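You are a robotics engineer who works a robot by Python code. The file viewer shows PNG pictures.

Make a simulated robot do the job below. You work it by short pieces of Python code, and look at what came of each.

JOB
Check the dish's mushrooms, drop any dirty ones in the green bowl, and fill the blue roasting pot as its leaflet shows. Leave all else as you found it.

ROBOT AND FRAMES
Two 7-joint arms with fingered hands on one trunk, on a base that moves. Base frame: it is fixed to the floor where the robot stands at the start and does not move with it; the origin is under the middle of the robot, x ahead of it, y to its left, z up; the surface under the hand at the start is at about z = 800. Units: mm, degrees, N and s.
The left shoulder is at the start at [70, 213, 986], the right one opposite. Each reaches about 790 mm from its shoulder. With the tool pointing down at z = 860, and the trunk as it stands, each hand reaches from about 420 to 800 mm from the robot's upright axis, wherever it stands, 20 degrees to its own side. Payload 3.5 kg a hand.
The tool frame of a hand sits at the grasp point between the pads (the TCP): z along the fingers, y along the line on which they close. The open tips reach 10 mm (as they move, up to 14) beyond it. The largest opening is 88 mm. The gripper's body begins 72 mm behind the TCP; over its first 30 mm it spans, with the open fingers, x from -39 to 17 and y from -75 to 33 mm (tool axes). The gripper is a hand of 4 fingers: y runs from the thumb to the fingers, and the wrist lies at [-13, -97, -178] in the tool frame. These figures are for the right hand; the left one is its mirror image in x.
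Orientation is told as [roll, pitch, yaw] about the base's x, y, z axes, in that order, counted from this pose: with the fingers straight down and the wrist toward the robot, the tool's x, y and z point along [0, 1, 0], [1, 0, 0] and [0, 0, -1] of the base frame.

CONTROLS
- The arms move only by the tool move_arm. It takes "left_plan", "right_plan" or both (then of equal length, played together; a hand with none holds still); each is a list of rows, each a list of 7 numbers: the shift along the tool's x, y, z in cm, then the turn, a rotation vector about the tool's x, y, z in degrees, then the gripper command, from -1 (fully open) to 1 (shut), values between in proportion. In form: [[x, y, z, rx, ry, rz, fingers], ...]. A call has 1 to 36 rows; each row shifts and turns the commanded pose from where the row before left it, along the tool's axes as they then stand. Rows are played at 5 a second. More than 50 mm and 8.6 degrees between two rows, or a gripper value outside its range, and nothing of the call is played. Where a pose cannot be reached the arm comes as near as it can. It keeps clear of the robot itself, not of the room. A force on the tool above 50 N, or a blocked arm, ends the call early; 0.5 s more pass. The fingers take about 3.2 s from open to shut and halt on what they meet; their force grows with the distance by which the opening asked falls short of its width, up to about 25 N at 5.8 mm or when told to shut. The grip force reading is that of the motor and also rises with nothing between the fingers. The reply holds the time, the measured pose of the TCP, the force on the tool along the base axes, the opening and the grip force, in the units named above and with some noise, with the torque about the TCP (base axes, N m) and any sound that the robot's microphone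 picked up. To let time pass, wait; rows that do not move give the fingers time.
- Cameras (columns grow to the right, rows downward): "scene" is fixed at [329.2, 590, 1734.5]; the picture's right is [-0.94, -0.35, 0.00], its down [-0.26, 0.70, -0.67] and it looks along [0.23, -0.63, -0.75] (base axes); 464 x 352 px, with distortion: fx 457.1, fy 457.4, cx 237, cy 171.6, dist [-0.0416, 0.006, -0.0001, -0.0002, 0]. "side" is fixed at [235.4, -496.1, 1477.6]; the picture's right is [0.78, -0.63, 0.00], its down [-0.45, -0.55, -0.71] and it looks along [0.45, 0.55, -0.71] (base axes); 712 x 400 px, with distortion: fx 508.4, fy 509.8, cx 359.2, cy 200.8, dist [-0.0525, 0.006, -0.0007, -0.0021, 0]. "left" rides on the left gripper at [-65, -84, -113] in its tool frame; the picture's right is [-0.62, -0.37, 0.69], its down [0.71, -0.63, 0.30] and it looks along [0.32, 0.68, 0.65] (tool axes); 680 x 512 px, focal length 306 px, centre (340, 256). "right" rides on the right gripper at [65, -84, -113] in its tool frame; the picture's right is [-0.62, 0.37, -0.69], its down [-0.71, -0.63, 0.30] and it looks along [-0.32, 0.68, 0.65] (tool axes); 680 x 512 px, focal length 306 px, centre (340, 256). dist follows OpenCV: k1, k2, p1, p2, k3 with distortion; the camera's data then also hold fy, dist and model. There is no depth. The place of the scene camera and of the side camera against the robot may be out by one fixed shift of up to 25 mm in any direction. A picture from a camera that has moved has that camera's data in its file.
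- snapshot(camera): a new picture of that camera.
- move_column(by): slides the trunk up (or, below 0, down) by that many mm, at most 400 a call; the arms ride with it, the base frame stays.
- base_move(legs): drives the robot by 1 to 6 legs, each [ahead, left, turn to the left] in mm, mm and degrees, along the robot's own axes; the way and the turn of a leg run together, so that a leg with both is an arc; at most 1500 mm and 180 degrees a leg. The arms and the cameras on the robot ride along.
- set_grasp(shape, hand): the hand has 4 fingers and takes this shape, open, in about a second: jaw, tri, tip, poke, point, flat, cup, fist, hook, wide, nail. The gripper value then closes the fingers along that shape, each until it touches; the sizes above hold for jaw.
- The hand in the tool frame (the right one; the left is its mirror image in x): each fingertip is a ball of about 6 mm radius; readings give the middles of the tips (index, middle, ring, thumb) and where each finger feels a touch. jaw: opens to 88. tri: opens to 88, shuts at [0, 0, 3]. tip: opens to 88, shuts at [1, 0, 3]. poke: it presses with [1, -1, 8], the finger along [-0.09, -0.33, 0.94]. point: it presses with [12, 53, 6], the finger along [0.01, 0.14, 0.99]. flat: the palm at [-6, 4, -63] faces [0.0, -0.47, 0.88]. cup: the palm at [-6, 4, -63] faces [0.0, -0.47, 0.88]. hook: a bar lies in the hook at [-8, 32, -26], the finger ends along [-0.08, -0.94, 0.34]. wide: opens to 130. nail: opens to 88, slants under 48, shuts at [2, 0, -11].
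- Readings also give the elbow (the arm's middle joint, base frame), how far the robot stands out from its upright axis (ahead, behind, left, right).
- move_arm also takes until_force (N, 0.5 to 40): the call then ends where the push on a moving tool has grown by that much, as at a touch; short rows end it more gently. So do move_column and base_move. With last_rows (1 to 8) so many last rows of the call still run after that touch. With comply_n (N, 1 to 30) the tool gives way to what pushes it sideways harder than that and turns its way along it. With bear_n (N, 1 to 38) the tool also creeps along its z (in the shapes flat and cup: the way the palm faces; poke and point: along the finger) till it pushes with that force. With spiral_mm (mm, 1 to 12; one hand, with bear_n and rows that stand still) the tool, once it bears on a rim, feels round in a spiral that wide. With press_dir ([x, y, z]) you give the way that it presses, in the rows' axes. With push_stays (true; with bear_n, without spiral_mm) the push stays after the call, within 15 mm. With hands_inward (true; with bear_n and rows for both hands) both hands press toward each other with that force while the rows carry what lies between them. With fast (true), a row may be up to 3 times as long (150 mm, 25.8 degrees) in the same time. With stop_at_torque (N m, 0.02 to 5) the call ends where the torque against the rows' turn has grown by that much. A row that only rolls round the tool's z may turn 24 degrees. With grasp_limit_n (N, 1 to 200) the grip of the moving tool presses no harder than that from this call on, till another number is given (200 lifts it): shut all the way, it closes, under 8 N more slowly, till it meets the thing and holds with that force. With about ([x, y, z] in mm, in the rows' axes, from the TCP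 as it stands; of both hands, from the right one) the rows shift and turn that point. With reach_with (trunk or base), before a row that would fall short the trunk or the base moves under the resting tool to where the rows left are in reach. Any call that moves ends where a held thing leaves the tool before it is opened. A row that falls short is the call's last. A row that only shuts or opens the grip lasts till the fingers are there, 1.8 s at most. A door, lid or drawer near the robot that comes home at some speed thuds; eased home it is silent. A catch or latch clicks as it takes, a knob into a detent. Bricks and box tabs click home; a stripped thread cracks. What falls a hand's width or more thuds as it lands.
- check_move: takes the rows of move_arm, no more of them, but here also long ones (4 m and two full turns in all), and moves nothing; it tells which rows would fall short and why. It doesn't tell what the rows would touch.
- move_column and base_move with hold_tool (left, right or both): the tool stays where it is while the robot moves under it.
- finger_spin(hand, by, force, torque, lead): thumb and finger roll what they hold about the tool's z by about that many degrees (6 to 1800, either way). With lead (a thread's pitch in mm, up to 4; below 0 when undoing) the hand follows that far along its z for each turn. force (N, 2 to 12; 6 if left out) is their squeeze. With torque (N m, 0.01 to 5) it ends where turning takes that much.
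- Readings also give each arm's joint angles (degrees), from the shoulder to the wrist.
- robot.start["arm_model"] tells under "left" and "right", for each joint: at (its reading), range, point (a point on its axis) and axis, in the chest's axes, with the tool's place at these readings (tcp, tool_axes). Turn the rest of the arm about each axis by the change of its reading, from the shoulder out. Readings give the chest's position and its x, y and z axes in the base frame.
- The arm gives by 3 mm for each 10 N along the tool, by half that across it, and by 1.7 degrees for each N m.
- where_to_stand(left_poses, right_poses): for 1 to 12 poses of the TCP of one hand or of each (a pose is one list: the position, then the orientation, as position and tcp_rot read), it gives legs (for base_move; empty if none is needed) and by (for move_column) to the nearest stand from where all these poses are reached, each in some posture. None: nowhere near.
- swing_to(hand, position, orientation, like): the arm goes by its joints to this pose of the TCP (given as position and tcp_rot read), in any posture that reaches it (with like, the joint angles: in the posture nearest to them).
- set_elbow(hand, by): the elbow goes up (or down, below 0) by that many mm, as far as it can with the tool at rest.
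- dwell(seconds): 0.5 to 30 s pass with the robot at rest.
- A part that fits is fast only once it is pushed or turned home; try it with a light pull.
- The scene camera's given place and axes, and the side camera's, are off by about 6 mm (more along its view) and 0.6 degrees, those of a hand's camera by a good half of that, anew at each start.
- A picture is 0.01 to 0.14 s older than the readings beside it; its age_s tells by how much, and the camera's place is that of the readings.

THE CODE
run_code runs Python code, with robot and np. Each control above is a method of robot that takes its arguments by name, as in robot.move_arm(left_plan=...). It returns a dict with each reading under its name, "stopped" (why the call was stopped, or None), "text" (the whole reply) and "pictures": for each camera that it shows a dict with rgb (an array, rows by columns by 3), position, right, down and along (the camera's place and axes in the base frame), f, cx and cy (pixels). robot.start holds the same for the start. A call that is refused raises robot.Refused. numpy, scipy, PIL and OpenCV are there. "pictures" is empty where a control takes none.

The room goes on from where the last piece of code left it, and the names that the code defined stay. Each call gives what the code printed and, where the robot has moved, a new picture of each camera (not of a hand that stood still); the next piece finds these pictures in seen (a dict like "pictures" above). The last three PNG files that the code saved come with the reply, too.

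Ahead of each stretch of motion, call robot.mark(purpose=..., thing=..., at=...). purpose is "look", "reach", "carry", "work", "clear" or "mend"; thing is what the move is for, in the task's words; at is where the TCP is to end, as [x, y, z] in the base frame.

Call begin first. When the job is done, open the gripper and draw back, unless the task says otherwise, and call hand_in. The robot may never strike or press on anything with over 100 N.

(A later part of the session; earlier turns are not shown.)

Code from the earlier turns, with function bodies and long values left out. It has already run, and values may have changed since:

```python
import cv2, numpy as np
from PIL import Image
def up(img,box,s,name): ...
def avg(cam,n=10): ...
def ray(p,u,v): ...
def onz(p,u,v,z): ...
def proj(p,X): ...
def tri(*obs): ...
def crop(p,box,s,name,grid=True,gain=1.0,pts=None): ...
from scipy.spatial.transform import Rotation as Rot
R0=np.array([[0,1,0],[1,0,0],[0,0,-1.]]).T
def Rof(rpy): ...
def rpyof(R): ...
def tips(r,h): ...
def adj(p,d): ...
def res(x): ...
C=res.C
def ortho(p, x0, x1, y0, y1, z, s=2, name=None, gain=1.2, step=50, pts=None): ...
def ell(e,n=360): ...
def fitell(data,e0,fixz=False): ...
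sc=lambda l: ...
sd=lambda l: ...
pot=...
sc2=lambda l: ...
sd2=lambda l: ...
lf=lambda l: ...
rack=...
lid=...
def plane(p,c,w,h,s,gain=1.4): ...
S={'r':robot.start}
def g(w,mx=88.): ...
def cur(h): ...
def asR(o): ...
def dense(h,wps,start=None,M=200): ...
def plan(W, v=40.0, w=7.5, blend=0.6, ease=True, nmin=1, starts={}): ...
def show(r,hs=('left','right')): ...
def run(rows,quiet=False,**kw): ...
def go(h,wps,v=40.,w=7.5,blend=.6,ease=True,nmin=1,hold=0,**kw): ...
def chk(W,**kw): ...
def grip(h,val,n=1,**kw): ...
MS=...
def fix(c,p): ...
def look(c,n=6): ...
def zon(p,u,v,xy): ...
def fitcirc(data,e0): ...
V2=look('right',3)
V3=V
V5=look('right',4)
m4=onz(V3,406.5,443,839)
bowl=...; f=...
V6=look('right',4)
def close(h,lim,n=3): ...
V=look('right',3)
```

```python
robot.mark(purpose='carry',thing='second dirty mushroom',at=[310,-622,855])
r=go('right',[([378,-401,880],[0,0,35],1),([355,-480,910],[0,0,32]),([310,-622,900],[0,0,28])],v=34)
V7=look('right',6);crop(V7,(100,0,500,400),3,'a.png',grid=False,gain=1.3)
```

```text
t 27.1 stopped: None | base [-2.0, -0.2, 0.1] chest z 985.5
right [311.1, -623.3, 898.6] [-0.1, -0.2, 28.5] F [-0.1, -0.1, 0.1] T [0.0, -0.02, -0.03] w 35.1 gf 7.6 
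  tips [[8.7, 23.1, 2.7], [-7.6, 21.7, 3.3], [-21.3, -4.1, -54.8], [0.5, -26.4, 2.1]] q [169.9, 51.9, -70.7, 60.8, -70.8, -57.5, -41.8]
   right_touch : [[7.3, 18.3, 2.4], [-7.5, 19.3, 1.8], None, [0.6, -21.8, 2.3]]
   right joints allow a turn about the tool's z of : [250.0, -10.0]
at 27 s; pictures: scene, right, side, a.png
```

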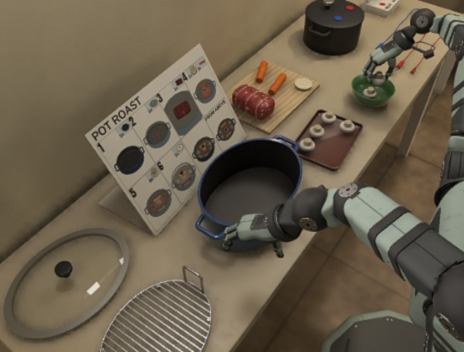

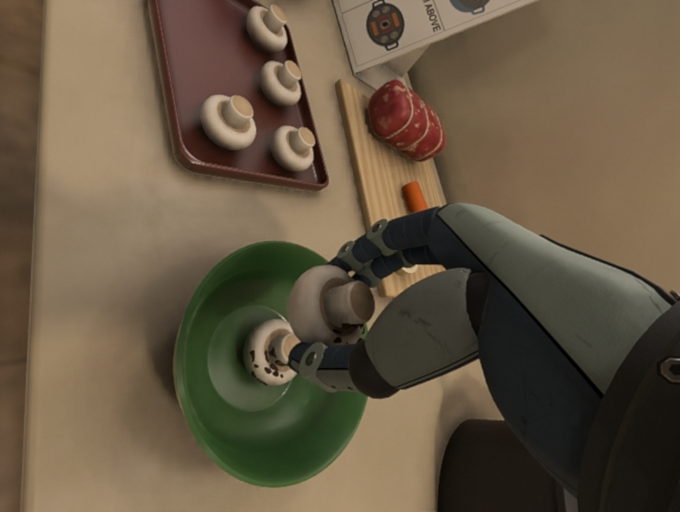

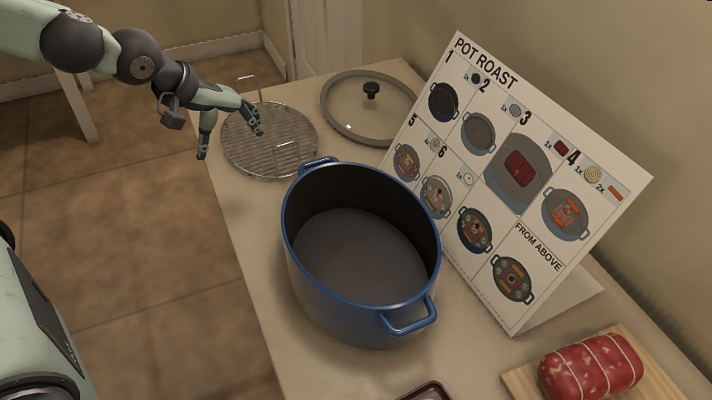

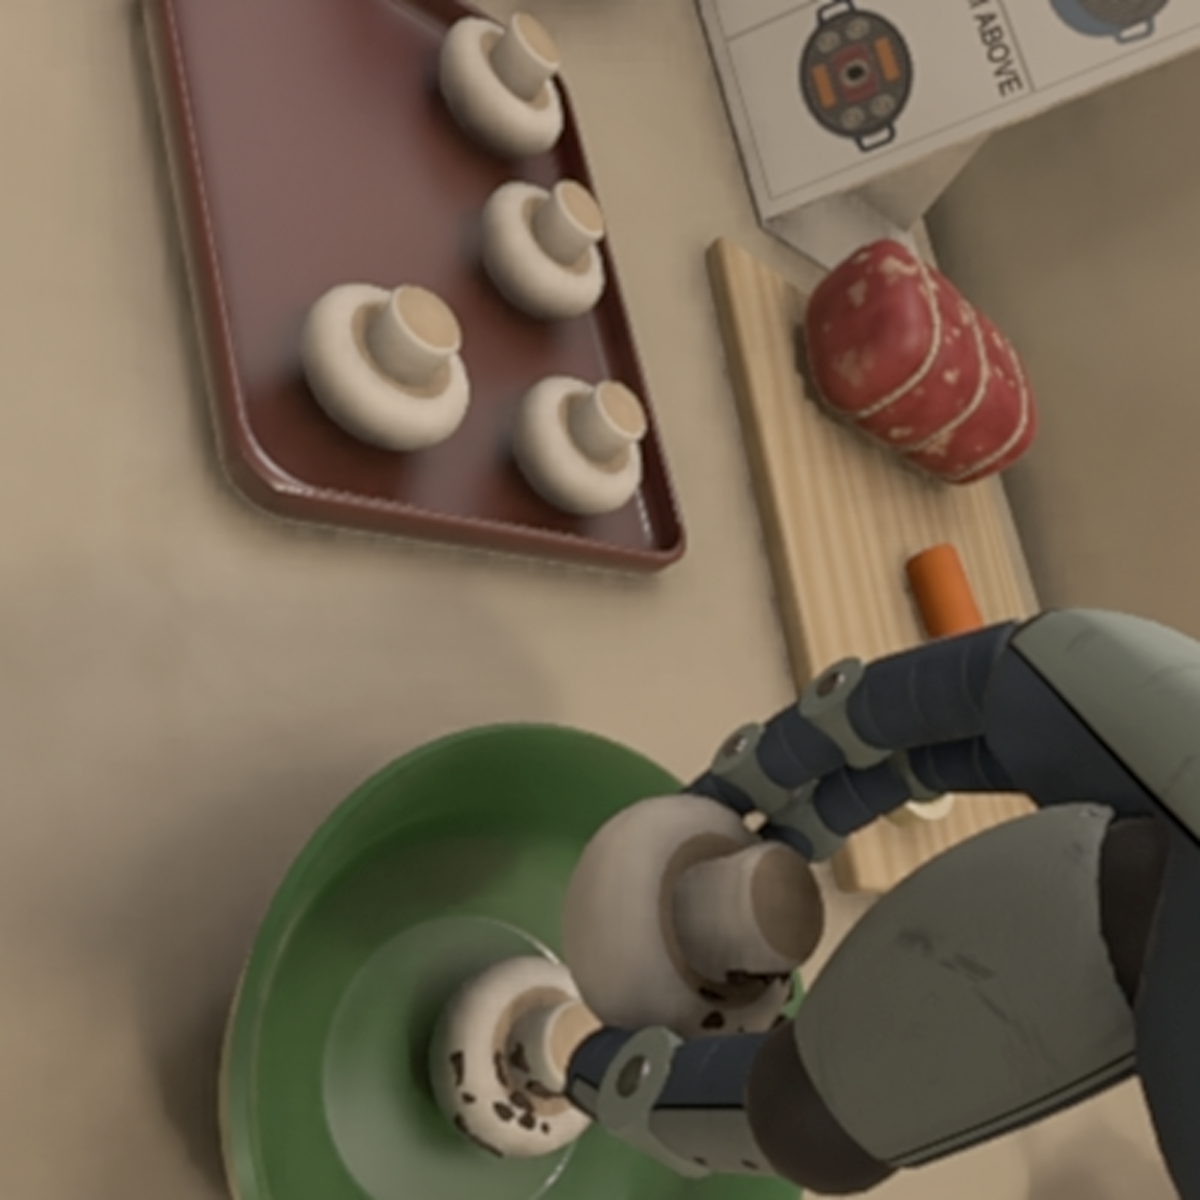

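```python
print(onz(V7,100+520/3-.5,1055/3-.5,818))
r=go('right',[([304,-614,850],[0,0,26],1)],v=25)
robot.mark(purpose='clear',thing='second dirty mushroom',at=[304,-614,900])
r=grip('right',g(52))
AM=robot.start['arm_model']
def fk(h,q,full=False):
    m=AM[h];R=np.eye(3);t=np.zeros(3);pts=[];axs=[]
    for i in range(7):
        a=np.array(m['axis'][i]);p=np.array(m['point'][i]);pts.append(R@p+t);axs.append(R@a)
        Ri=Rot.from_rotvec(a/np.linalg.norm(a)*np.radians(q[i]-m['at'][i])).as_matrix()
        t=t+R@(p-Ri@p);R=R@Ri
    P=R@np.array(m['tcp'])+t;RT=R@np.array(m['tool_axes']).T
    return (P,RT,np.array(pts),np.array(axs)) if full else (P,RT)
def ik(h,P,RT,q0,chest,mid=0.3,it=120):
    # chest=(x,y,z,heading)
    Rc=Rot.from_euler('z',chest[3],degrees=True).as_matrix();P=Rc.T@(np.array(P,float)-chest[:3]);RT=Rc.T@asR(RT)
    rg=np.array(AM[h]['range']);q=np.array(q0,float);c=rg.mean(1);hw=(rg[:,1]-rg[:,0])/2
    for k in range(it):
        p,R,pts,axs=fk(h,q,True)
        e=np.r_[P-p,200*Rot.from_matrix(RT@R.T).as_rotvec()]
        J=np.r_[np.cross(axs,p-pts).T,200*axs.T]*np.pi/180
        act=np.ones(7)
        for _ in range(3):
            Ja=J*act;Jp=Ja.T@np.linalg.inv(Ja@Ja.T+.3*np.eye(6))
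            dq=Jp@e+(mid if k<it-25 else 0)*act*((np.eye(7)-Jp@Ja)@(-8*((q-c)/hw)**7))
            bad=((q+dq>rg[:,1])&(q>=rg[:,1]))|((q+dq<rg[:,0])&(q<=rg[:,0]))
            if not bad.any():break
            act[bad]=0
        dq*=min(1,8/np.abs(dq).max());q=np.clip(q+dq,rg[:,0],rg[:,1])
    return q.round(0),round(float(np.linalg.norm(e)),1),(Rc@pts[3]+chest[:3]).round()
r=S['r'];p,R=fk('right',r['right_joint angles']);Rc=np.array(r['chest axes']).T
print(Rc@p+r['chest position'],r['right_position'],rpyof(Rc@R))
TH=-15.3;eu=np.array([np.cos(np.radians(TH)),np.sin(np.radians(TH)),0]);ev=np.array([-eu[1],eu[0],0])
def UV(u,v,z=0): return u*eu+v*ev+np.array([0,0,z])
def uv(p): return np.round([np.dot(p[:2],eu[:2]),np.dot(p[:2],ev[:2])],1)
print('pot',uv(pot),'rack',uv(rack),'lid',uv(lid),[uv(m) for m in MS])
print('base rim',[onz(C['scene'],u,v,z).round() for u,v in [(326,338),(352,315),(398,311)] for z in (150,250)], r['stands out'])
SD2=look('side',10)
crop(SD2,(100,30,330,190),6,'a.png',gain=1.2)
crop(SD2,(270,145,460,360),6,'b.png',gain=1.2,pts=ell(pot,60))
```

```text
[ 321.84694795 -641.50913255  818.        ]
t 28.2 stopped: None | base [-2.0, -0.2, 0.1] chest z 985.5
right [303.4, -614.2, 849.1] [0.2, -0.1, 26.0] F [-0.4, -0.6, -0.7] T [-0.01, -0.01, 0.0] w 35.1 gf 8.0 
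  tips [[8.7, 23.1, 2.7], [-7.6, 21.7, 3.3], [-21.3, -4.1, -54.8], [0.5, -26.4, 2.1]] q [161.8, 49.6, -75.6, 71.1, -70.1, -44.4, -49.9]
   right_touch : [[6.3, 19.6, 2.3], [-6.2, 18.3, 2.5], None, [1.0, -22.2, 2.1]]
   right joints allow a turn about the tool's z of : [330.0, -20.0]
t 29.9 stopped: None | base [-2.0, -0.2, 0.1] chest z 985.5
right [303.4, -614.3, 849.2] [0.2, -0.2, 26.1] F [1.0, -0.2, 0.0] T [0.02, -0.01, -0.01] w 53.0 gf 0.1 
  tips [[8.2, 32.4, 3.7], [-8.5, 32.3, 3.0], [-21.1, -5.3, -46.6], [-0.9, -33.0, 3.1]] q [161.9, 49.6, -75.5, 71.0, -70.1, -44.5, -49.9]
   left_mean force : [0.06, -0.01, 0.05]
   right_mean force : [-0.04, -0.01, -0.34]
   right joints allow a turn about the tool's z of : [330.0, -20.0]
[ 301.87448133 -615.22222307  850.90903737] [303.4, -614.3, 849.2] [ 0.07661245 -0.28869886 26.07267624]
pot [541.8  46.8] rack [506.3 438.4] lid [755.  459.9] [array([ 527.8, -216.7]), array([ 532.2, -283. ]), array([ 531.2, -357. ]), array([ 459.6, -226.7]), array([ 469.6, -287.7]), array([ 468.9, -353.6])]
base rim [array([ 241., -117.,  150.]), array([246., -72., 250.]), array([ 171., -233.,  150.]), array([ 180., -181.,  250.]), array([  14., -306.,  150.]), array([  33., -250.,  250.])] [516.0, 265.0, 352.0, 725.0]
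at 30 s; pictures: scene, right, side, a.png, b.png
```

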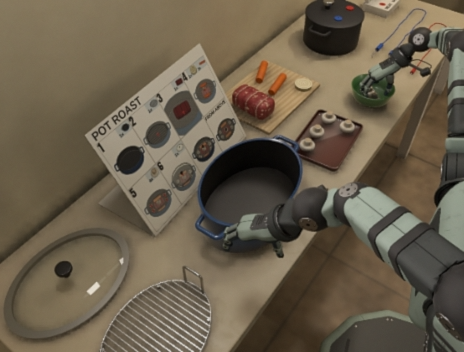

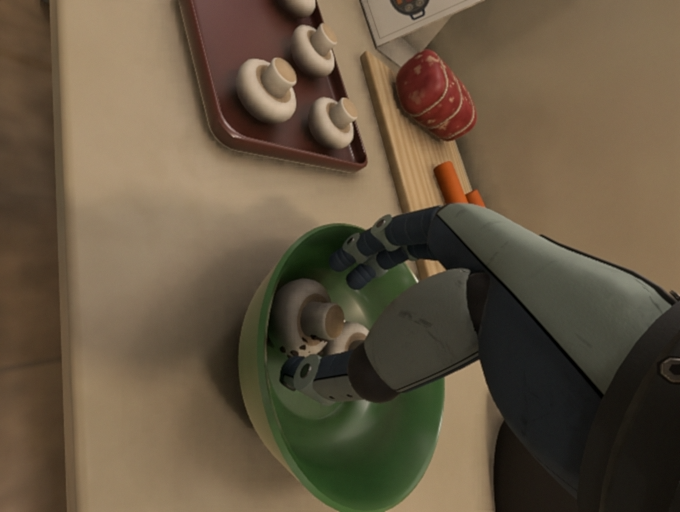

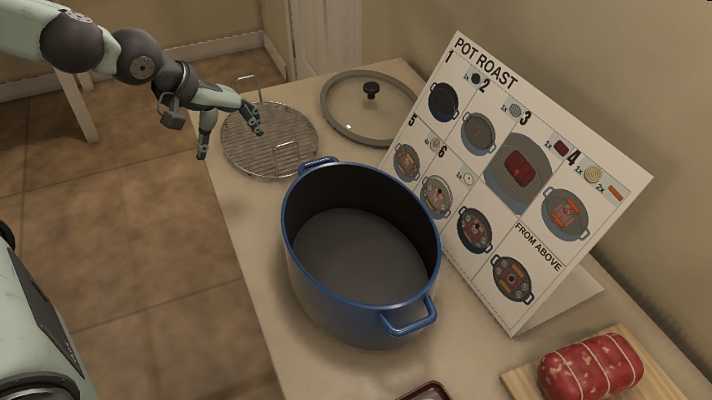

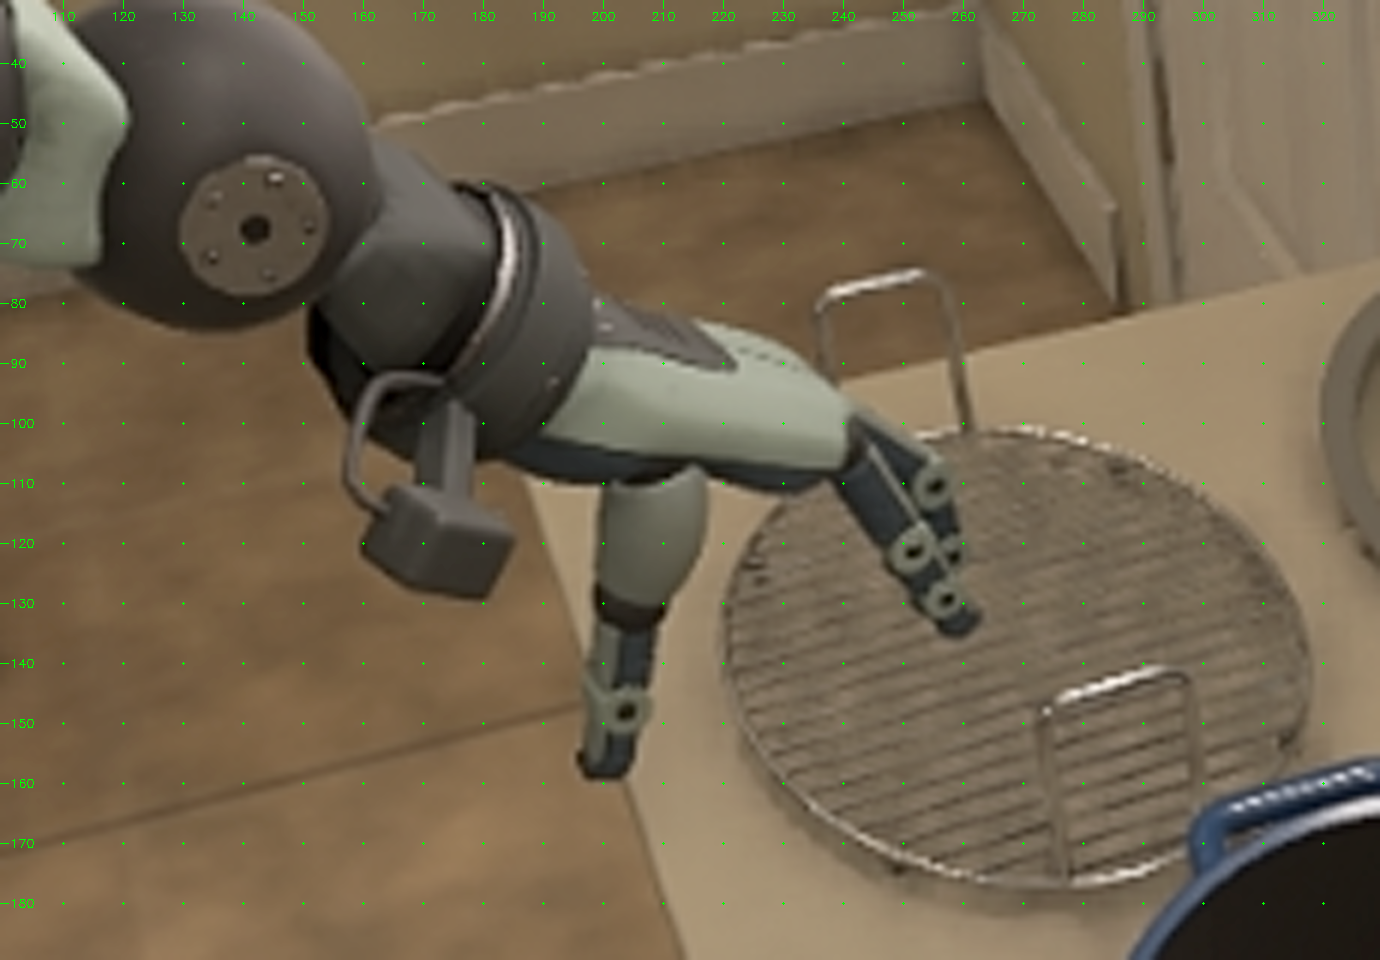

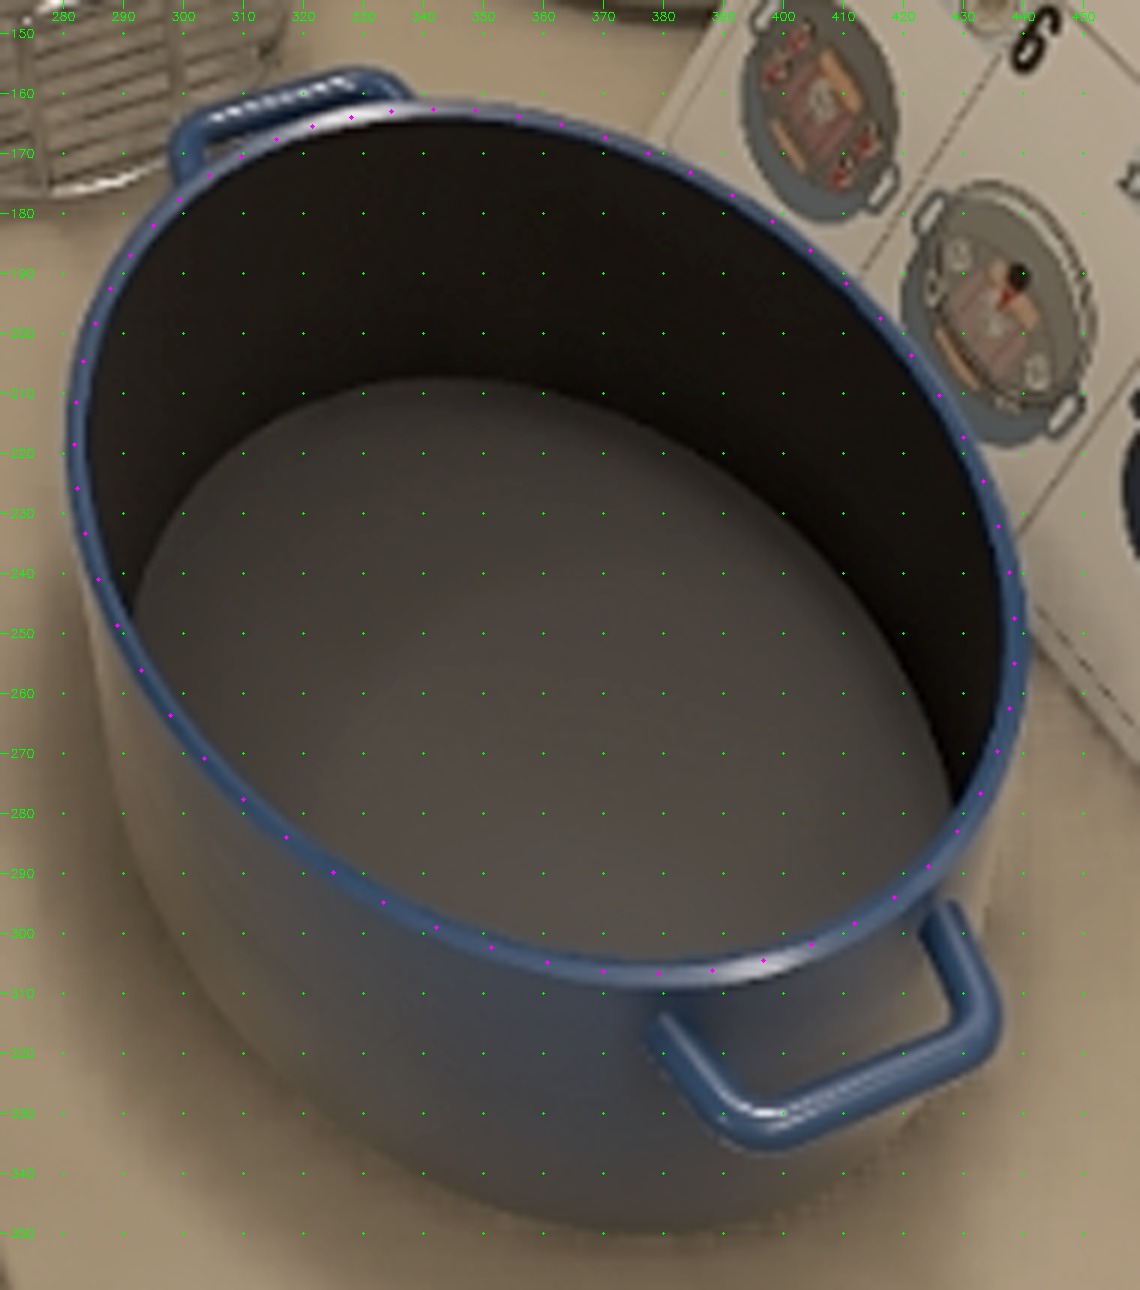

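```python
Rs=Rof(robot.start['right_tcp_rot']);ps=np.array(robot.start['right_position'])
CT=dict(C['right']);CT['position']=Rs.T@(C['right']['position']-ps)
for k in('right','down','along'):CT[k]=Rs.T@C['right'][k]
print(CT['position'])
def onx(u,v,x):
    o,r=ray(CT,u,v);return (o+r*(x-o[0])/r[0]).round(1)
f4=lambda x,y:(200+x/4-.5,200+y/4-.5)
print('open88 thumb pin',onx(296,384,8),'idx dip',onx(360,234,12),'pip',onx(383.5,225.5,13),'mcp',onx(440,232,15),'thumb mcp',onx(360,370,0))
print('w60 thumb pin',onx(*f4(415,692),8),'idx dip',onx(*f4(612,157),14),'pip',onx(*f4(730,100),14),'thumb mcp',onx(*f4(665,690),0))
print('w30 thumb pin',onx(*f4(460,593),8),'idx dip',onx(*f4(578,205),14),'pip',onx(*f4(702,116),14),'thumb mcp',onx(*f4(665,655),0))
print('w17 thumb pin',onx(*f4(485,545),8),'idx dip',onx(*f4(563,228),14),'pip',onx(*f4(691,135),14),'thumb mcp',onx(*f4(675,620),0))
print('w0 thumb pin',onx(325,326,8),'idx dip',onx(336,267,14),'pip',onx(367,243,14),'thumb mcp',onx(371,346,0))
def toolplane(p,x,s=6):
    q=dict(CT);q['rgb']=p['rgb']
    y,z=np.meshgrid(np.arange(-80,70,1/s),np.arange(-100,20,1/s));G=np.stack([np.full_like(y,x),y,z],-1)
    D=G-q['position'];zc=D@q['along'];u=q['f']*(D@q['right'])/zc+q['cx'];v=q['f']*(D@q['down'])/zc+q['cy']
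    im=cv2.remap(q['rgb'],u.astype(np.float32),v.astype(np.float32),cv2.INTER_CUBIC);im=np.ascontiguousarray((255*(im/255.)**.65).astype(np.uint8))
    for yy in range(-80,70,10):
        cv2.putText(im,str(yy),((yy+80)*s-8,12),0,.4,(0,255,0),1)
        for zz in range(-100,20,10): cv2.circle(im,((yy+80)*s,(zz+100)*s),1,(0,255,0),-1);cv2.putText(im,str(zz),(2,(zz+100)*s+4),0,.4,(0,255,0),1)
    return im
Image.fromarray(toolplane(V2,7)).save('a.png')
# left hand from the side camera, in its own y-z plane
Rl=Rof(S['r']['left_tcp_rot']);pl=np.array(S['r']['left_position'])
y,z=np.meshgrid(np.arange(-160,80,.25),np.arange(-240,30,.25));G=pl+np.stack([np.full_like(y,-5),y,z],-1)@Rl.T
uvp=proj(SD2,G.reshape(-1,3)).reshape(*y.shape,2).astype(np.float32)
im=np.ascontiguousarray(cv2.remap(SD2['rgb'],uvp[...,0],uvp[...,1],cv2.INTER_CUBIC))
for yy in range(-160,80,20):
    cv2.putText(im,str(yy),((yy+160)*4-8,12),0,.4,(0,255,0),1)
    for zz in range(-240,30,20): cv2.circle(im,((yy+160)*4,(zz+240)*4),1,(0,255,0),-1);cv2.putText(im,str(zz),(2,(zz+240)*4+4),0,.4,(0,255,0),1)
Image.fromarray(im).save('b.png')
```

```text
[  64.93930454  -84.8611375  -111.32884183]
open88 thumb pin [  8.  -45.9 -17.5] idx dip [ 12.   41.7 -12.6] pip [ 13.   36.1 -31.7] mcp [ 15.    5.3 -68.6] thumb mcp [  0.  -36.4 -37.1]
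w60 thumb pin [  8.  -41.5 -18.4] idx dip [ 14.   35.4 -11.5] pip [ 14.   35.7 -31.6] thumb mcp [  0.  -37.3 -40.1]
w30 thumb pin [  8.  -30.8 -17.6] idx dip [14.  25.9 -9.9] pip [ 14.   35.  -27.4] thumb mcp [  0.  -33.9 -38.7]
w17 thumb pin [  8.  -25.2 -17.7] idx dip [14.  21.4 -9.5] pip [ 14.   31.  -27.1] thumb mcp [  0.  -30.4 -38.4]
w0 thumb pin [  8.  -20.2 -17.2] idx dip [ 14.   12.5 -11.2] pip [ 14.   23.2 -26.9] thumb mcp [  0.  -26.9 -38.2]
at 30 s; pictures: a.png, b.png
```

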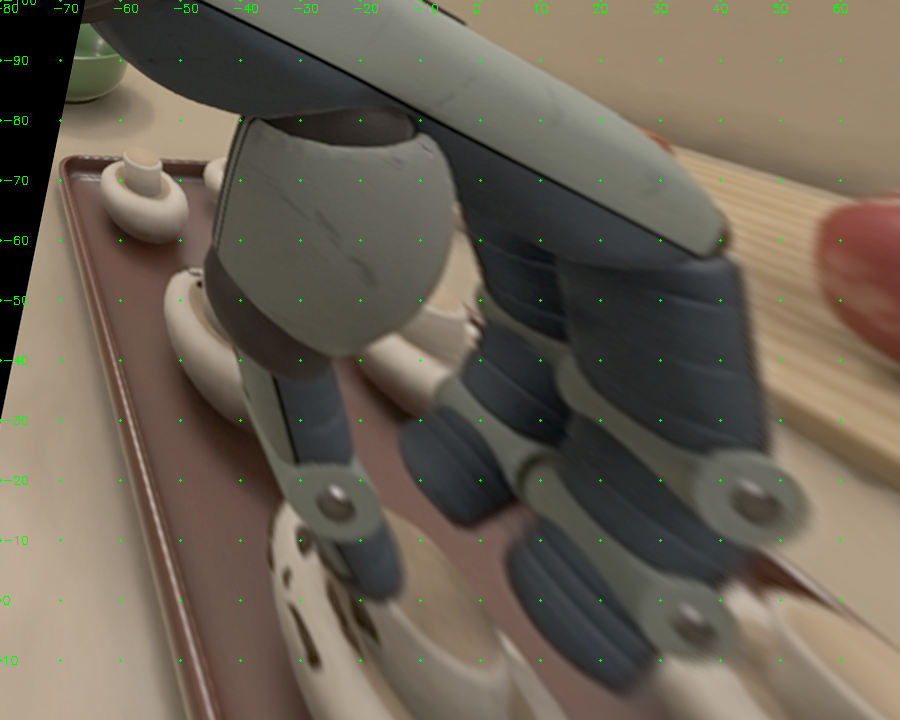

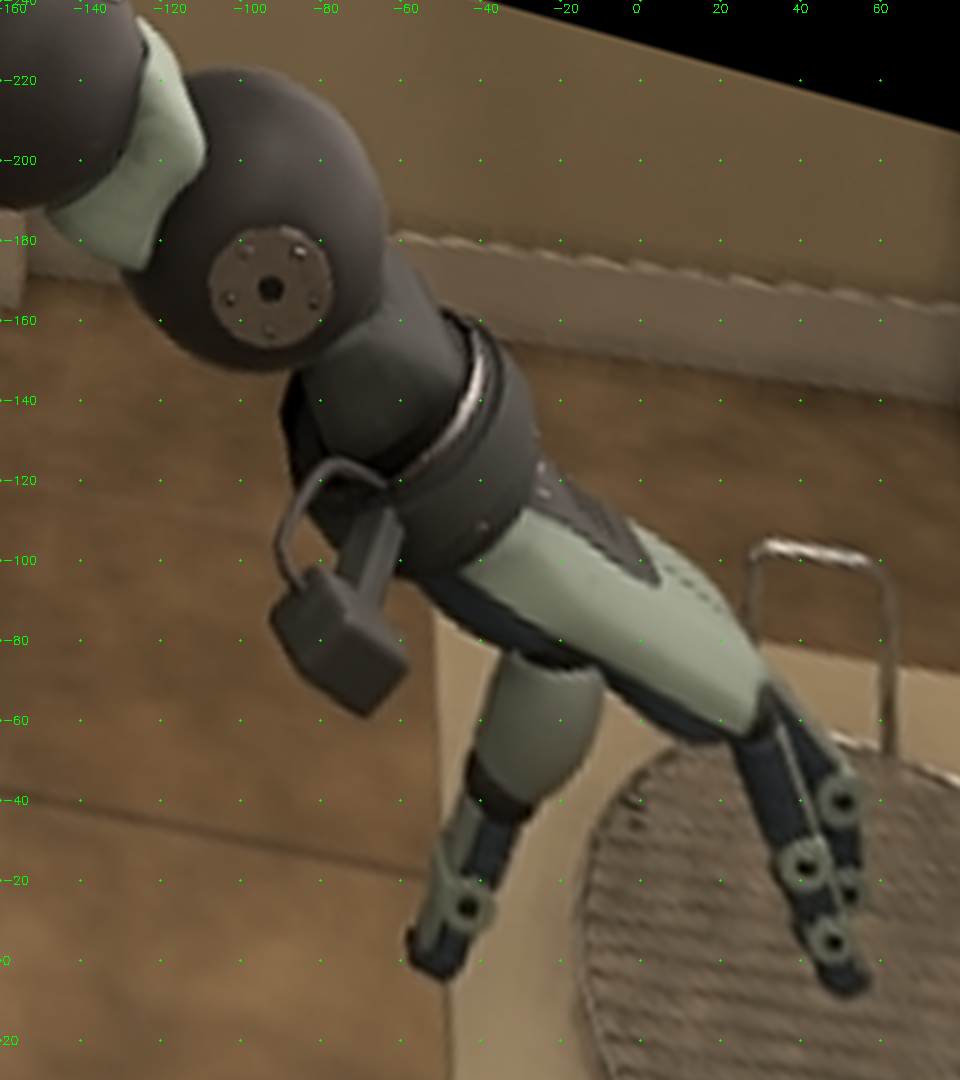

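```python
def Rlean(yaw,lean,side=0):
    # lean>0: the wrist swings toward +y of the tool (over the fingers)
    return (Rot.from_euler('z',yaw,degrees=True)*Rot.from_euler('y',lean,degrees=True)*Rot.from_euler('x',side,degrees=True)).as_matrix()@R0
print(Rlean(75,37)@np.array([-13,-97,-178]))
def handles(c,th,z,half=130):
    d=np.array([-np.sin(np.radians(th)),np.cos(np.radians(th)),0]);c=np.array([c[0],c[1],z])
    return {'left':c+half*d,'right':c-half*d}
for ub,vb,cz in [(20,243,986),(20,243,1100),(60,243,1100),(60,243,1200)]:
    ch=np.r_[UV(ub,vb,cz),TH];print('---',ub,vb,cz)
    for h,sg in(('left',-1),('right',1)):
        q=robot.start[h+'_joint angles']
        for c,z in[(rack,882),(rack,1015),(pot,1015),(pot,887)]:
            q,e,el=ik(h,handles(c,c[5],z)[h],Rlean(c[5]+90*sg,37),q,ch);print(h,z,q,e,el)
```

```text
[ 20.23242572  25.2802978  200.53317803]
--- 20 243 986
left 882 [ 149.   14.    4.   92.   25.  -54. -112.] 0.0 [ 389.  438. 1218.]
left 1015 [ 156.    6.   -2.   77.   25.  -78. -117.] 0.0 [ 352.  411. 1244.]
left 1015 [128. -23.  23.  24. -23. -99. -35.] 16.6 [ 391.  236. 1130.]
left 887 [110. -23.  13.  17. -60. -91.  -3.] 16.0 [ 426.  231. 1052.]
right 882 [134. -23.  37.  60.  31. -67. -79.] 7.7 [ 327.   78. 1153.]
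right 1015 [ 131.  -23.   25.   28.  -32. -100.  -27.] 3.1 [ 338.   70. 1140.]
right 1015 [141.  10. -16.  52. -58. -87. -51.] 0.0 [ 271. -104. 1196.]
right 887 [134.  -4. -37.  73. -56. -55. -65.] 0.0 [ 314.  -49. 1176.]
--- 20 243 1100
left 882 [ 136.   17.    6.   96.   21.  -38. -110.] 0.0 [ 437.  442. 1284.]
left 1015 [ 151.   13.    4.   91.   25.  -58. -113.] 0.0 [ 382.  436. 1338.]
left 1015 [132. -23.  27.  52.   9. -73. -63.] 17.2 [ 378.  237. 1261.]
left 887 [115. -23.  41.  52.  45. -52. -91.] 15.8 [ 410.  223. 1193.]
right 882 [114. -23.  49.  54.  57. -46. -99.] 5.0 [ 368.   71. 1190.]
right 1015 [136. -23.  35.  59.  24. -70. -75.] 8.3 [ 320.   79. 1276.]
right 1015 [ 144.    9.   -1.   79.   16.  -63. -111.] 0.0 [ 269.  -91. 1318.]
right 887 [ 131.   12.    1.   84.   12.  -46. -108.] 0.0 [ 305. -115. 1268.]
--- 60 243 1100
left 882 [ 141.   21.    7.  106.   25.  -32. -111.] 0.0 [ 459.  456. 1298.]
left 1015 [ 157.   18.    7.  101.   33.  -53. -116.] 0.0 [ 397.  456. 1349.]
left 1015 [137. -23.  37.  61.  27. -69. -73.] 6.0 [ 399.  228. 1279.]
left 887 [115. -23.  51.  55.  59. -46. -96.] 2.3 [ 445.  210. 1195.]
right 882 [121. -21.  48.  70.  46. -45. -84.] 0.0 [ 394.   54. 1224.]
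right 1015 [138. -22.  47.  64.  47. -65. -87.] 0.0 [ 352.   69. 1284.]
right 1015 [ 149.   19.   14.   89.   43.  -55. -126.] 0.0 [ 272. -135. 1326.]
right 887 [ 135.   23.   15.   94.   34.  -37. -119.] 0.0 [ 308. -167. 1274.]
--- 60 243 1200
left 882 [ 125.   21.    6.  102.   19.  -21. -109.] 0.0 [ 505.  442. 1335.]
left 1015 [ 146.   20.    5.  106.   24.  -37. -110.] 0.0 [ 441.  452. 1416.]
left 1015 [120. -23.  48.  57.  55. -51. -93.] 2.7 [ 437.  213. 1316.]
left 887 [  96.  -23.   56.   46.   65.  -29. -106.] 4.9 [ 460.  204. 1215.]
right 882 [102. -22.  51.  61.  55. -30. -93.] 0.0 [ 420.   52. 1240.]
right 1015 [122. -20.  56.  66.  58. -45. -92.] 0.0 [ 393.   50. 1329.]
right 1015 [ 135.   29.   26.   92.   51.  -37. -127.] 0.0 [ 294. -186. 1368.]
right 887 [ 118.   28.   22.   90.   36.  -25. -122.] 0.0 [ 336. -193. 1302.]
at 30 s; pictures: none, as the robot has not moved
```

```python
W={'right':[([304,-612,905],[0,0,26],g(52)),([400,-400,985],Rlean(60,15),g(40)),([484,-62,965],Rlean(91.5,37),g(34))],
   'left':[([455,128,976],Rlean(-8,3),g(80)),([470,165,975],Rlean(-48,20),g(50)),([478,198,965],Rlean(-88.5,37),g(34))]}
chk(W)
W2={h:W[h]+[(np.array(W[h][-1][0])+[0,0,dz],None) for dz in(-85,55)] for h in W};chk(W2)
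```

```text
18 rows: every row is in reach
left fingertips at the last pose, as now bent (base frame): [[473.0, 161.0, 935.0], [487.0, 161.0, 933.0], [501.0, 160.0, 936.0], [476.0, 240.0, 995.0]]
right fingertips at the last pose, as now bent (base frame): [[478.0, -38.0, 941.0], [494.0, -37.0, 942.0], [507.0, -37.0, 1004.0], [487.0, -89.0, 981.0]]
24 rows: every row is in reach
left fingertips at the last pose, as now bent (base frame): [[473.0, 161.0, 989.0], [487.0, 162.0, 988.0], [501.0, 160.0, 990.0], [476.0, 240.0, 1050.0]]
right fingertips at the last pose, as now bent (base frame): [[478.0, -38.0, 996.0], [494.0, -37.0, 997.0], [507.0, -37.0, 1059.0], [487.0, -89.0, 1036.0]]
at 30 s; pictures: scene, side
```

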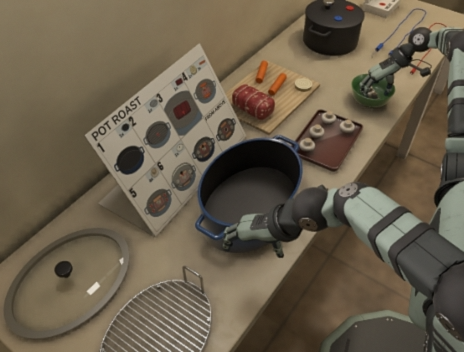

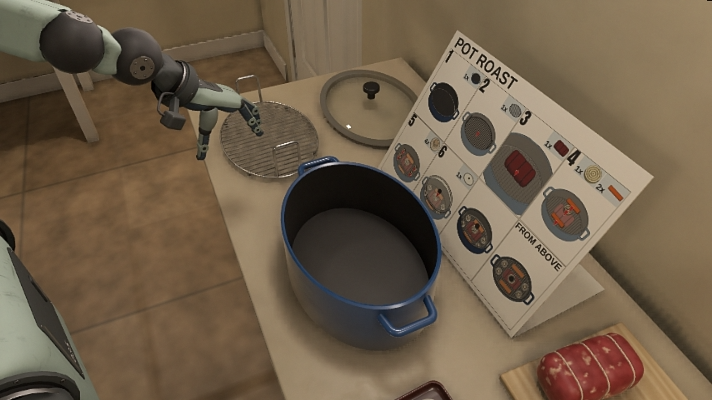

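```python
print('floor leg',uv(onz(SD2,93,140,0)))
def leg(u,v,hd=TH):
    x,y,h=S['r']['robot x, y, heading'];d=Rot.from_euler('z',-h,degrees=True).apply(UV(u,v)-[x,y,0])[:2];t=np.radians(hd-h)
    if abs(t)>1e-4: d=np.linalg.solve(np.array([[np.sin(t),-(1-np.cos(t))],[1-np.cos(t),np.sin(t)]])/t,d)
    return [float(d[0]),float(d[1]),float(hd-h)]
robot.mark(purpose='reach',thing='rack',at=[573,165,882])
r=robot.set_grasp(shape='tri',hand='left');S['r']=r
r=run(plan(W,v=40))
if not r['stopped']:
    l=leg(25,370);print(l);r=robot.base_move(legs=[l]);S['r']=r;show(r)
VL=look('left');VR=look('right')
crop(VL,(150,100,550,512),3,'a.png',gain=1.2,pts=ell(rack,60));crop(VR,(130,100,530,512),3,'b.png',gain=1.2,pts=ell(rack,60))
```

```text
floor leg [ -60.1 1802.9]
t 36.7 stopped: None | base [-2.0, -0.2, 0.1] chest z 986.1
right [487.2, -60.6, 965.4] [0.1, 37.4, 91.0] F [0.4, 0.0, -0.6] T [-0.01, 0.02, -0.01] w 34.8 gf 0.2 
  tips [[7.1, 23.2, 3.3], [-6.9, 22.9, 3.7], [-21.1, -5.3, -46.6], [0.1, -24.5, 2.2]] q [151.5, -11.1, 22.3, 76.7, 5.9, -73.0, -71.8]
left [477.1, 198.0, 965.0] [-0.1, 36.6, -88.5] F [-0.9, -0.1, 0.3] T [-0.03, -0.03, -0.01] w 34.0 gf 0.0 
  tips [[-7.2, 23.1, 2.9], [7.3, 23.0, 3.5], [20.9, -5.9, -46.9], [-0.3, -24.1, 2.8]] q [155.1, 5.5, 21.6, 87.8, 35.1, -66.3, -103.5]
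   left joints allow a turn about the tool's z of : [70.0, -130.0]
   right joints allow a turn about the tool's z of : [60.0, -10.0]
[76.53562245082102, 364.87421176020587, -15.4]
t 39.6 stopped: None | base [125.2, 363.3, -15.2] chest z 985.0
left [638.9, 430.5, 965.6] [-0.1, 36.7, -103.8] F [0.3, 0.0, 0.5] T [-0.04, 0.03, 0.0] w 34.0 gf 0.1 
  tips [[-7.2, 23.1, 2.9], [7.3, 23.0, 3.5], [20.9, -5.9, -46.9], [-0.3, -24.1, 2.8]] q [155.1, 5.3, 21.5, 87.7, 35.1, -66.5, -103.5]
right [578.8, 178.2, 964.7] [0.3, 37.4, 75.7] F [-0.1, -0.7, 0.4] T [0.0, -0.02, 0.04] w 34.8 gf 0.1 
  tips [[7.1, 23.2, 3.3], [-6.9, 22.9, 3.7], [-21.1, -5.3, -46.6], [0.1, -24.5, 2.2]] q [151.4, -11.1, 22.2, 76.6, 5.9, -73.0, -71.9]
at 40 s; pictures: scene, right, left, side, a.png, b.png
```

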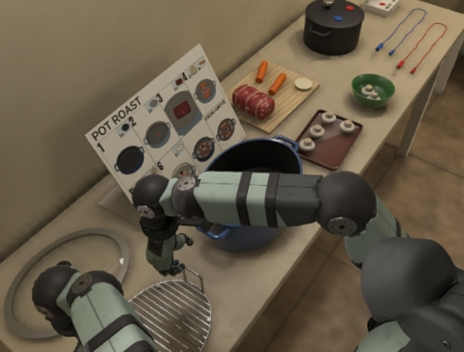

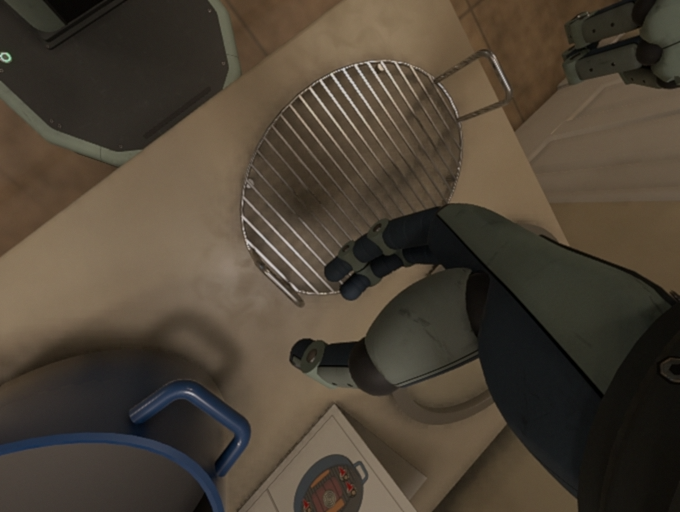

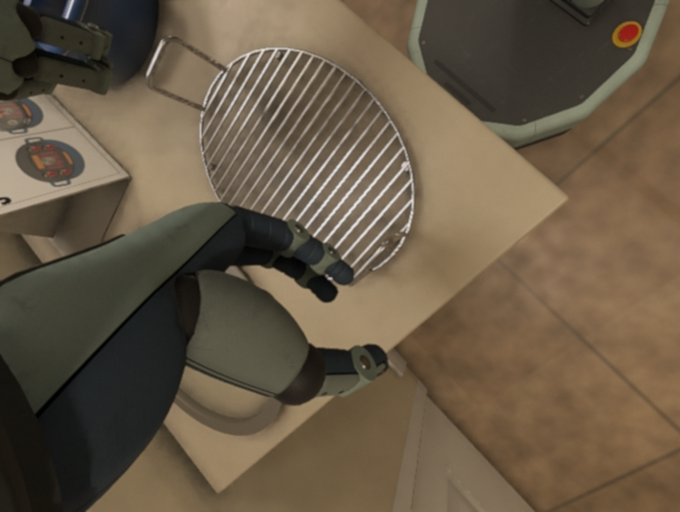

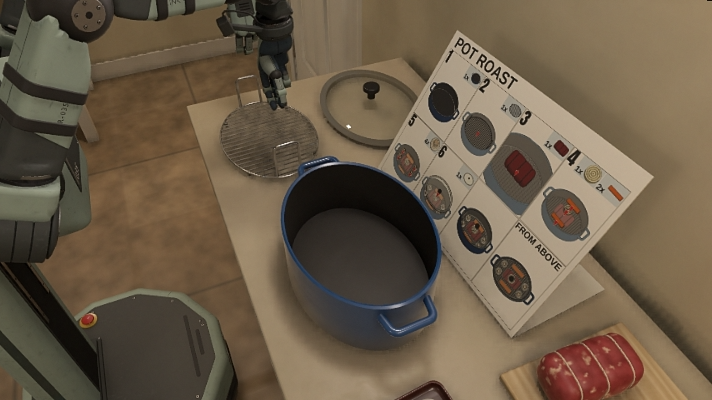

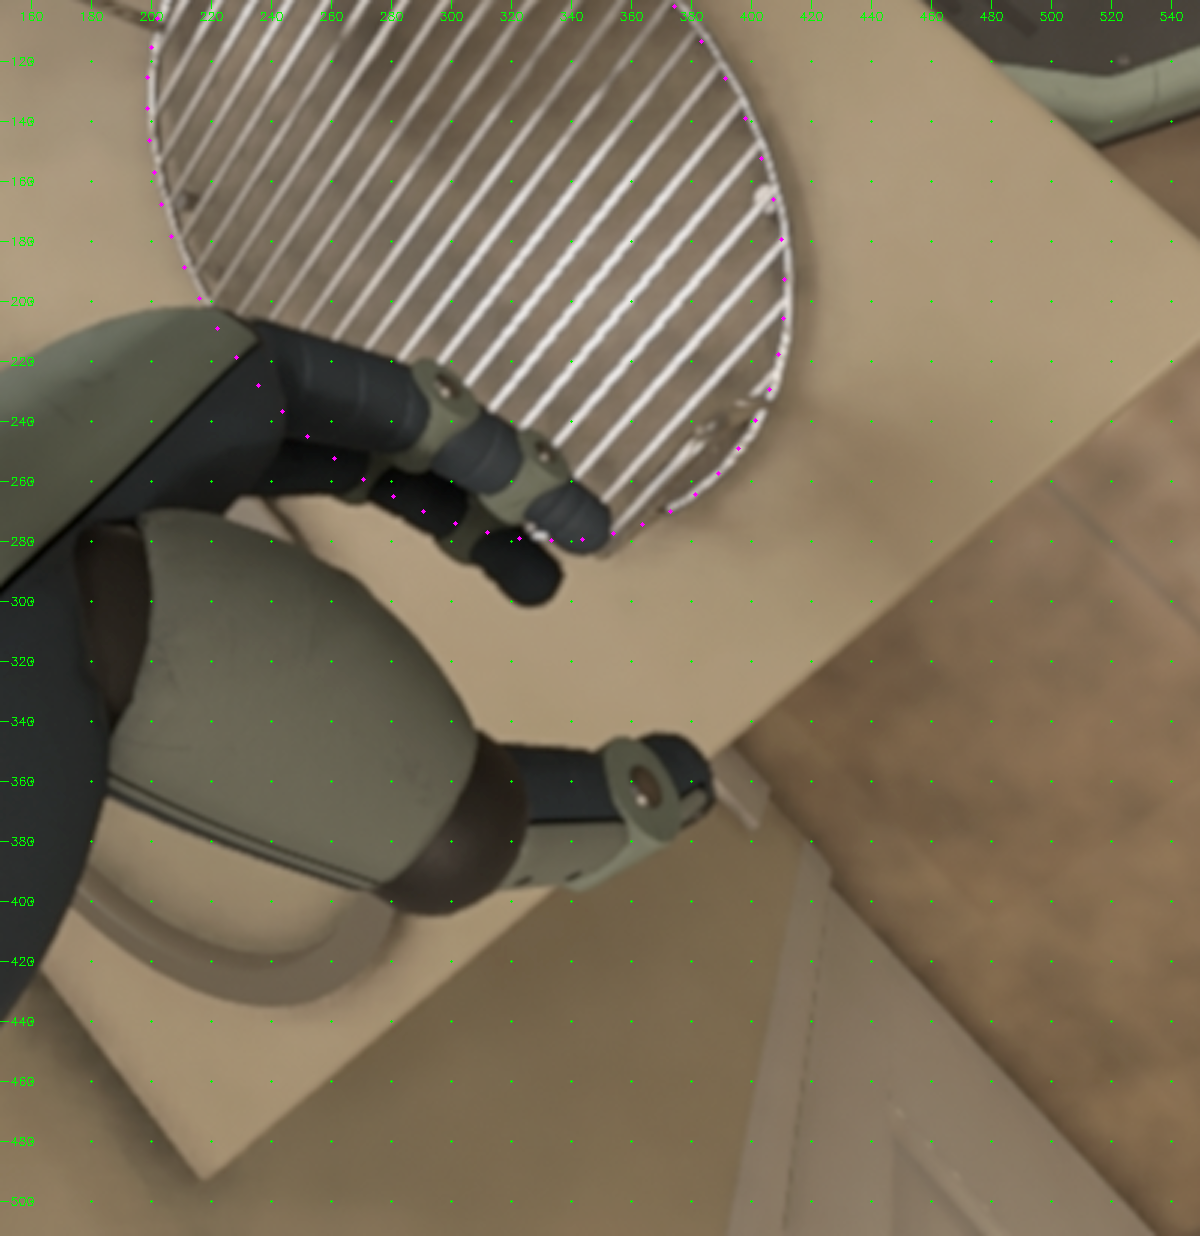

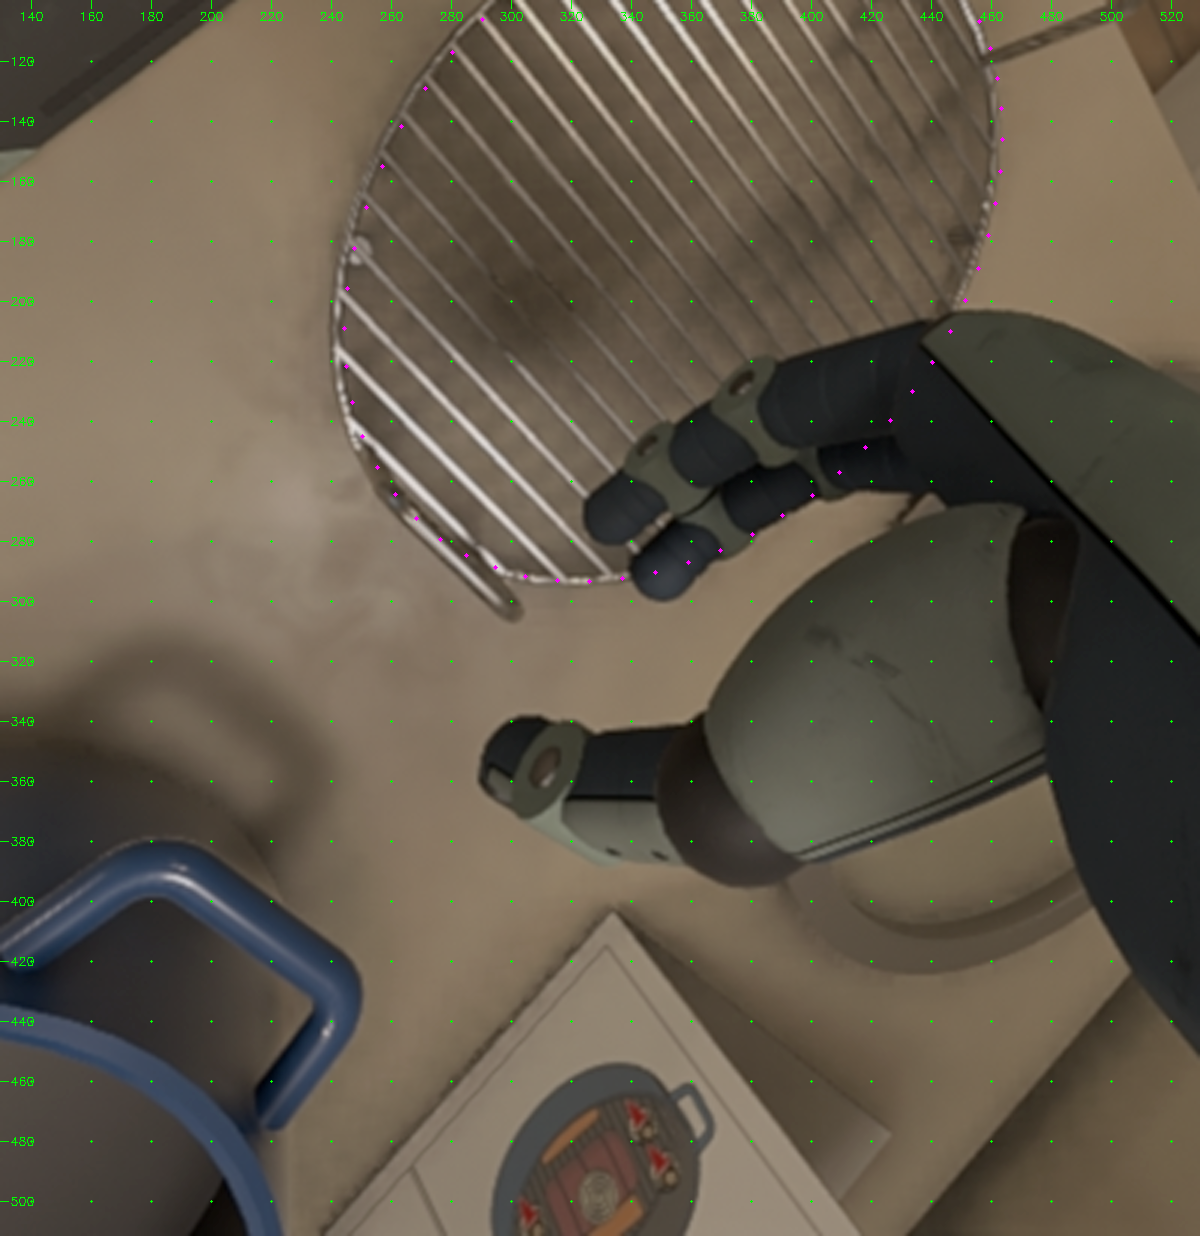

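```python
def loop(c,th,z0,z1,half=130,w=24):
    d=np.array([-np.sin(np.radians(th)),np.cos(np.radians(th)),0]);e=np.array([d[1],-d[0],0]);c=np.array([c[0],c[1],0]);out=[]
    for s_ in(1,-1):
        for t in np.linspace(-w,w,7): out.append(c+s_*half*d+t*e+[0,0,z1])
        for z in np.linspace(z0,z1,6):
            for t in(-w,w): out.append(c+s_*half*d+t*e+[0,0,z])
    return np.array(out)
print(tri((VL,169,37),(VR,256,257)),tri((VL,148,84),(VR,302,304)))
print(tri((VR,487,50),(VL,398,232)),tri((VR,511,101),(VL,350,284)))
pts=np.r_[loop(rack,-13.6,811.5,882),ell(rack,40)]
crop(VL,(130,20,430,300),4,'a.png',gain=1.2,pts=pts);crop(VR,(230,35,530,315),4,'b.png',gain=1.4,pts=pts)
SC3=look('scene',12)
```

```text
(array([548.3, 171.1, 879.1]), [2.4, 2.4]) (array([594.6, 158.7, 877.9]), [0.6, 0.6])
(array([606.6, 421.1, 878.7]), [5.0, 5.0]) (array([657.3, 409. , 876.7]), [1.7, 1.7])
at 40 s; pictures: a.png, b.png
```

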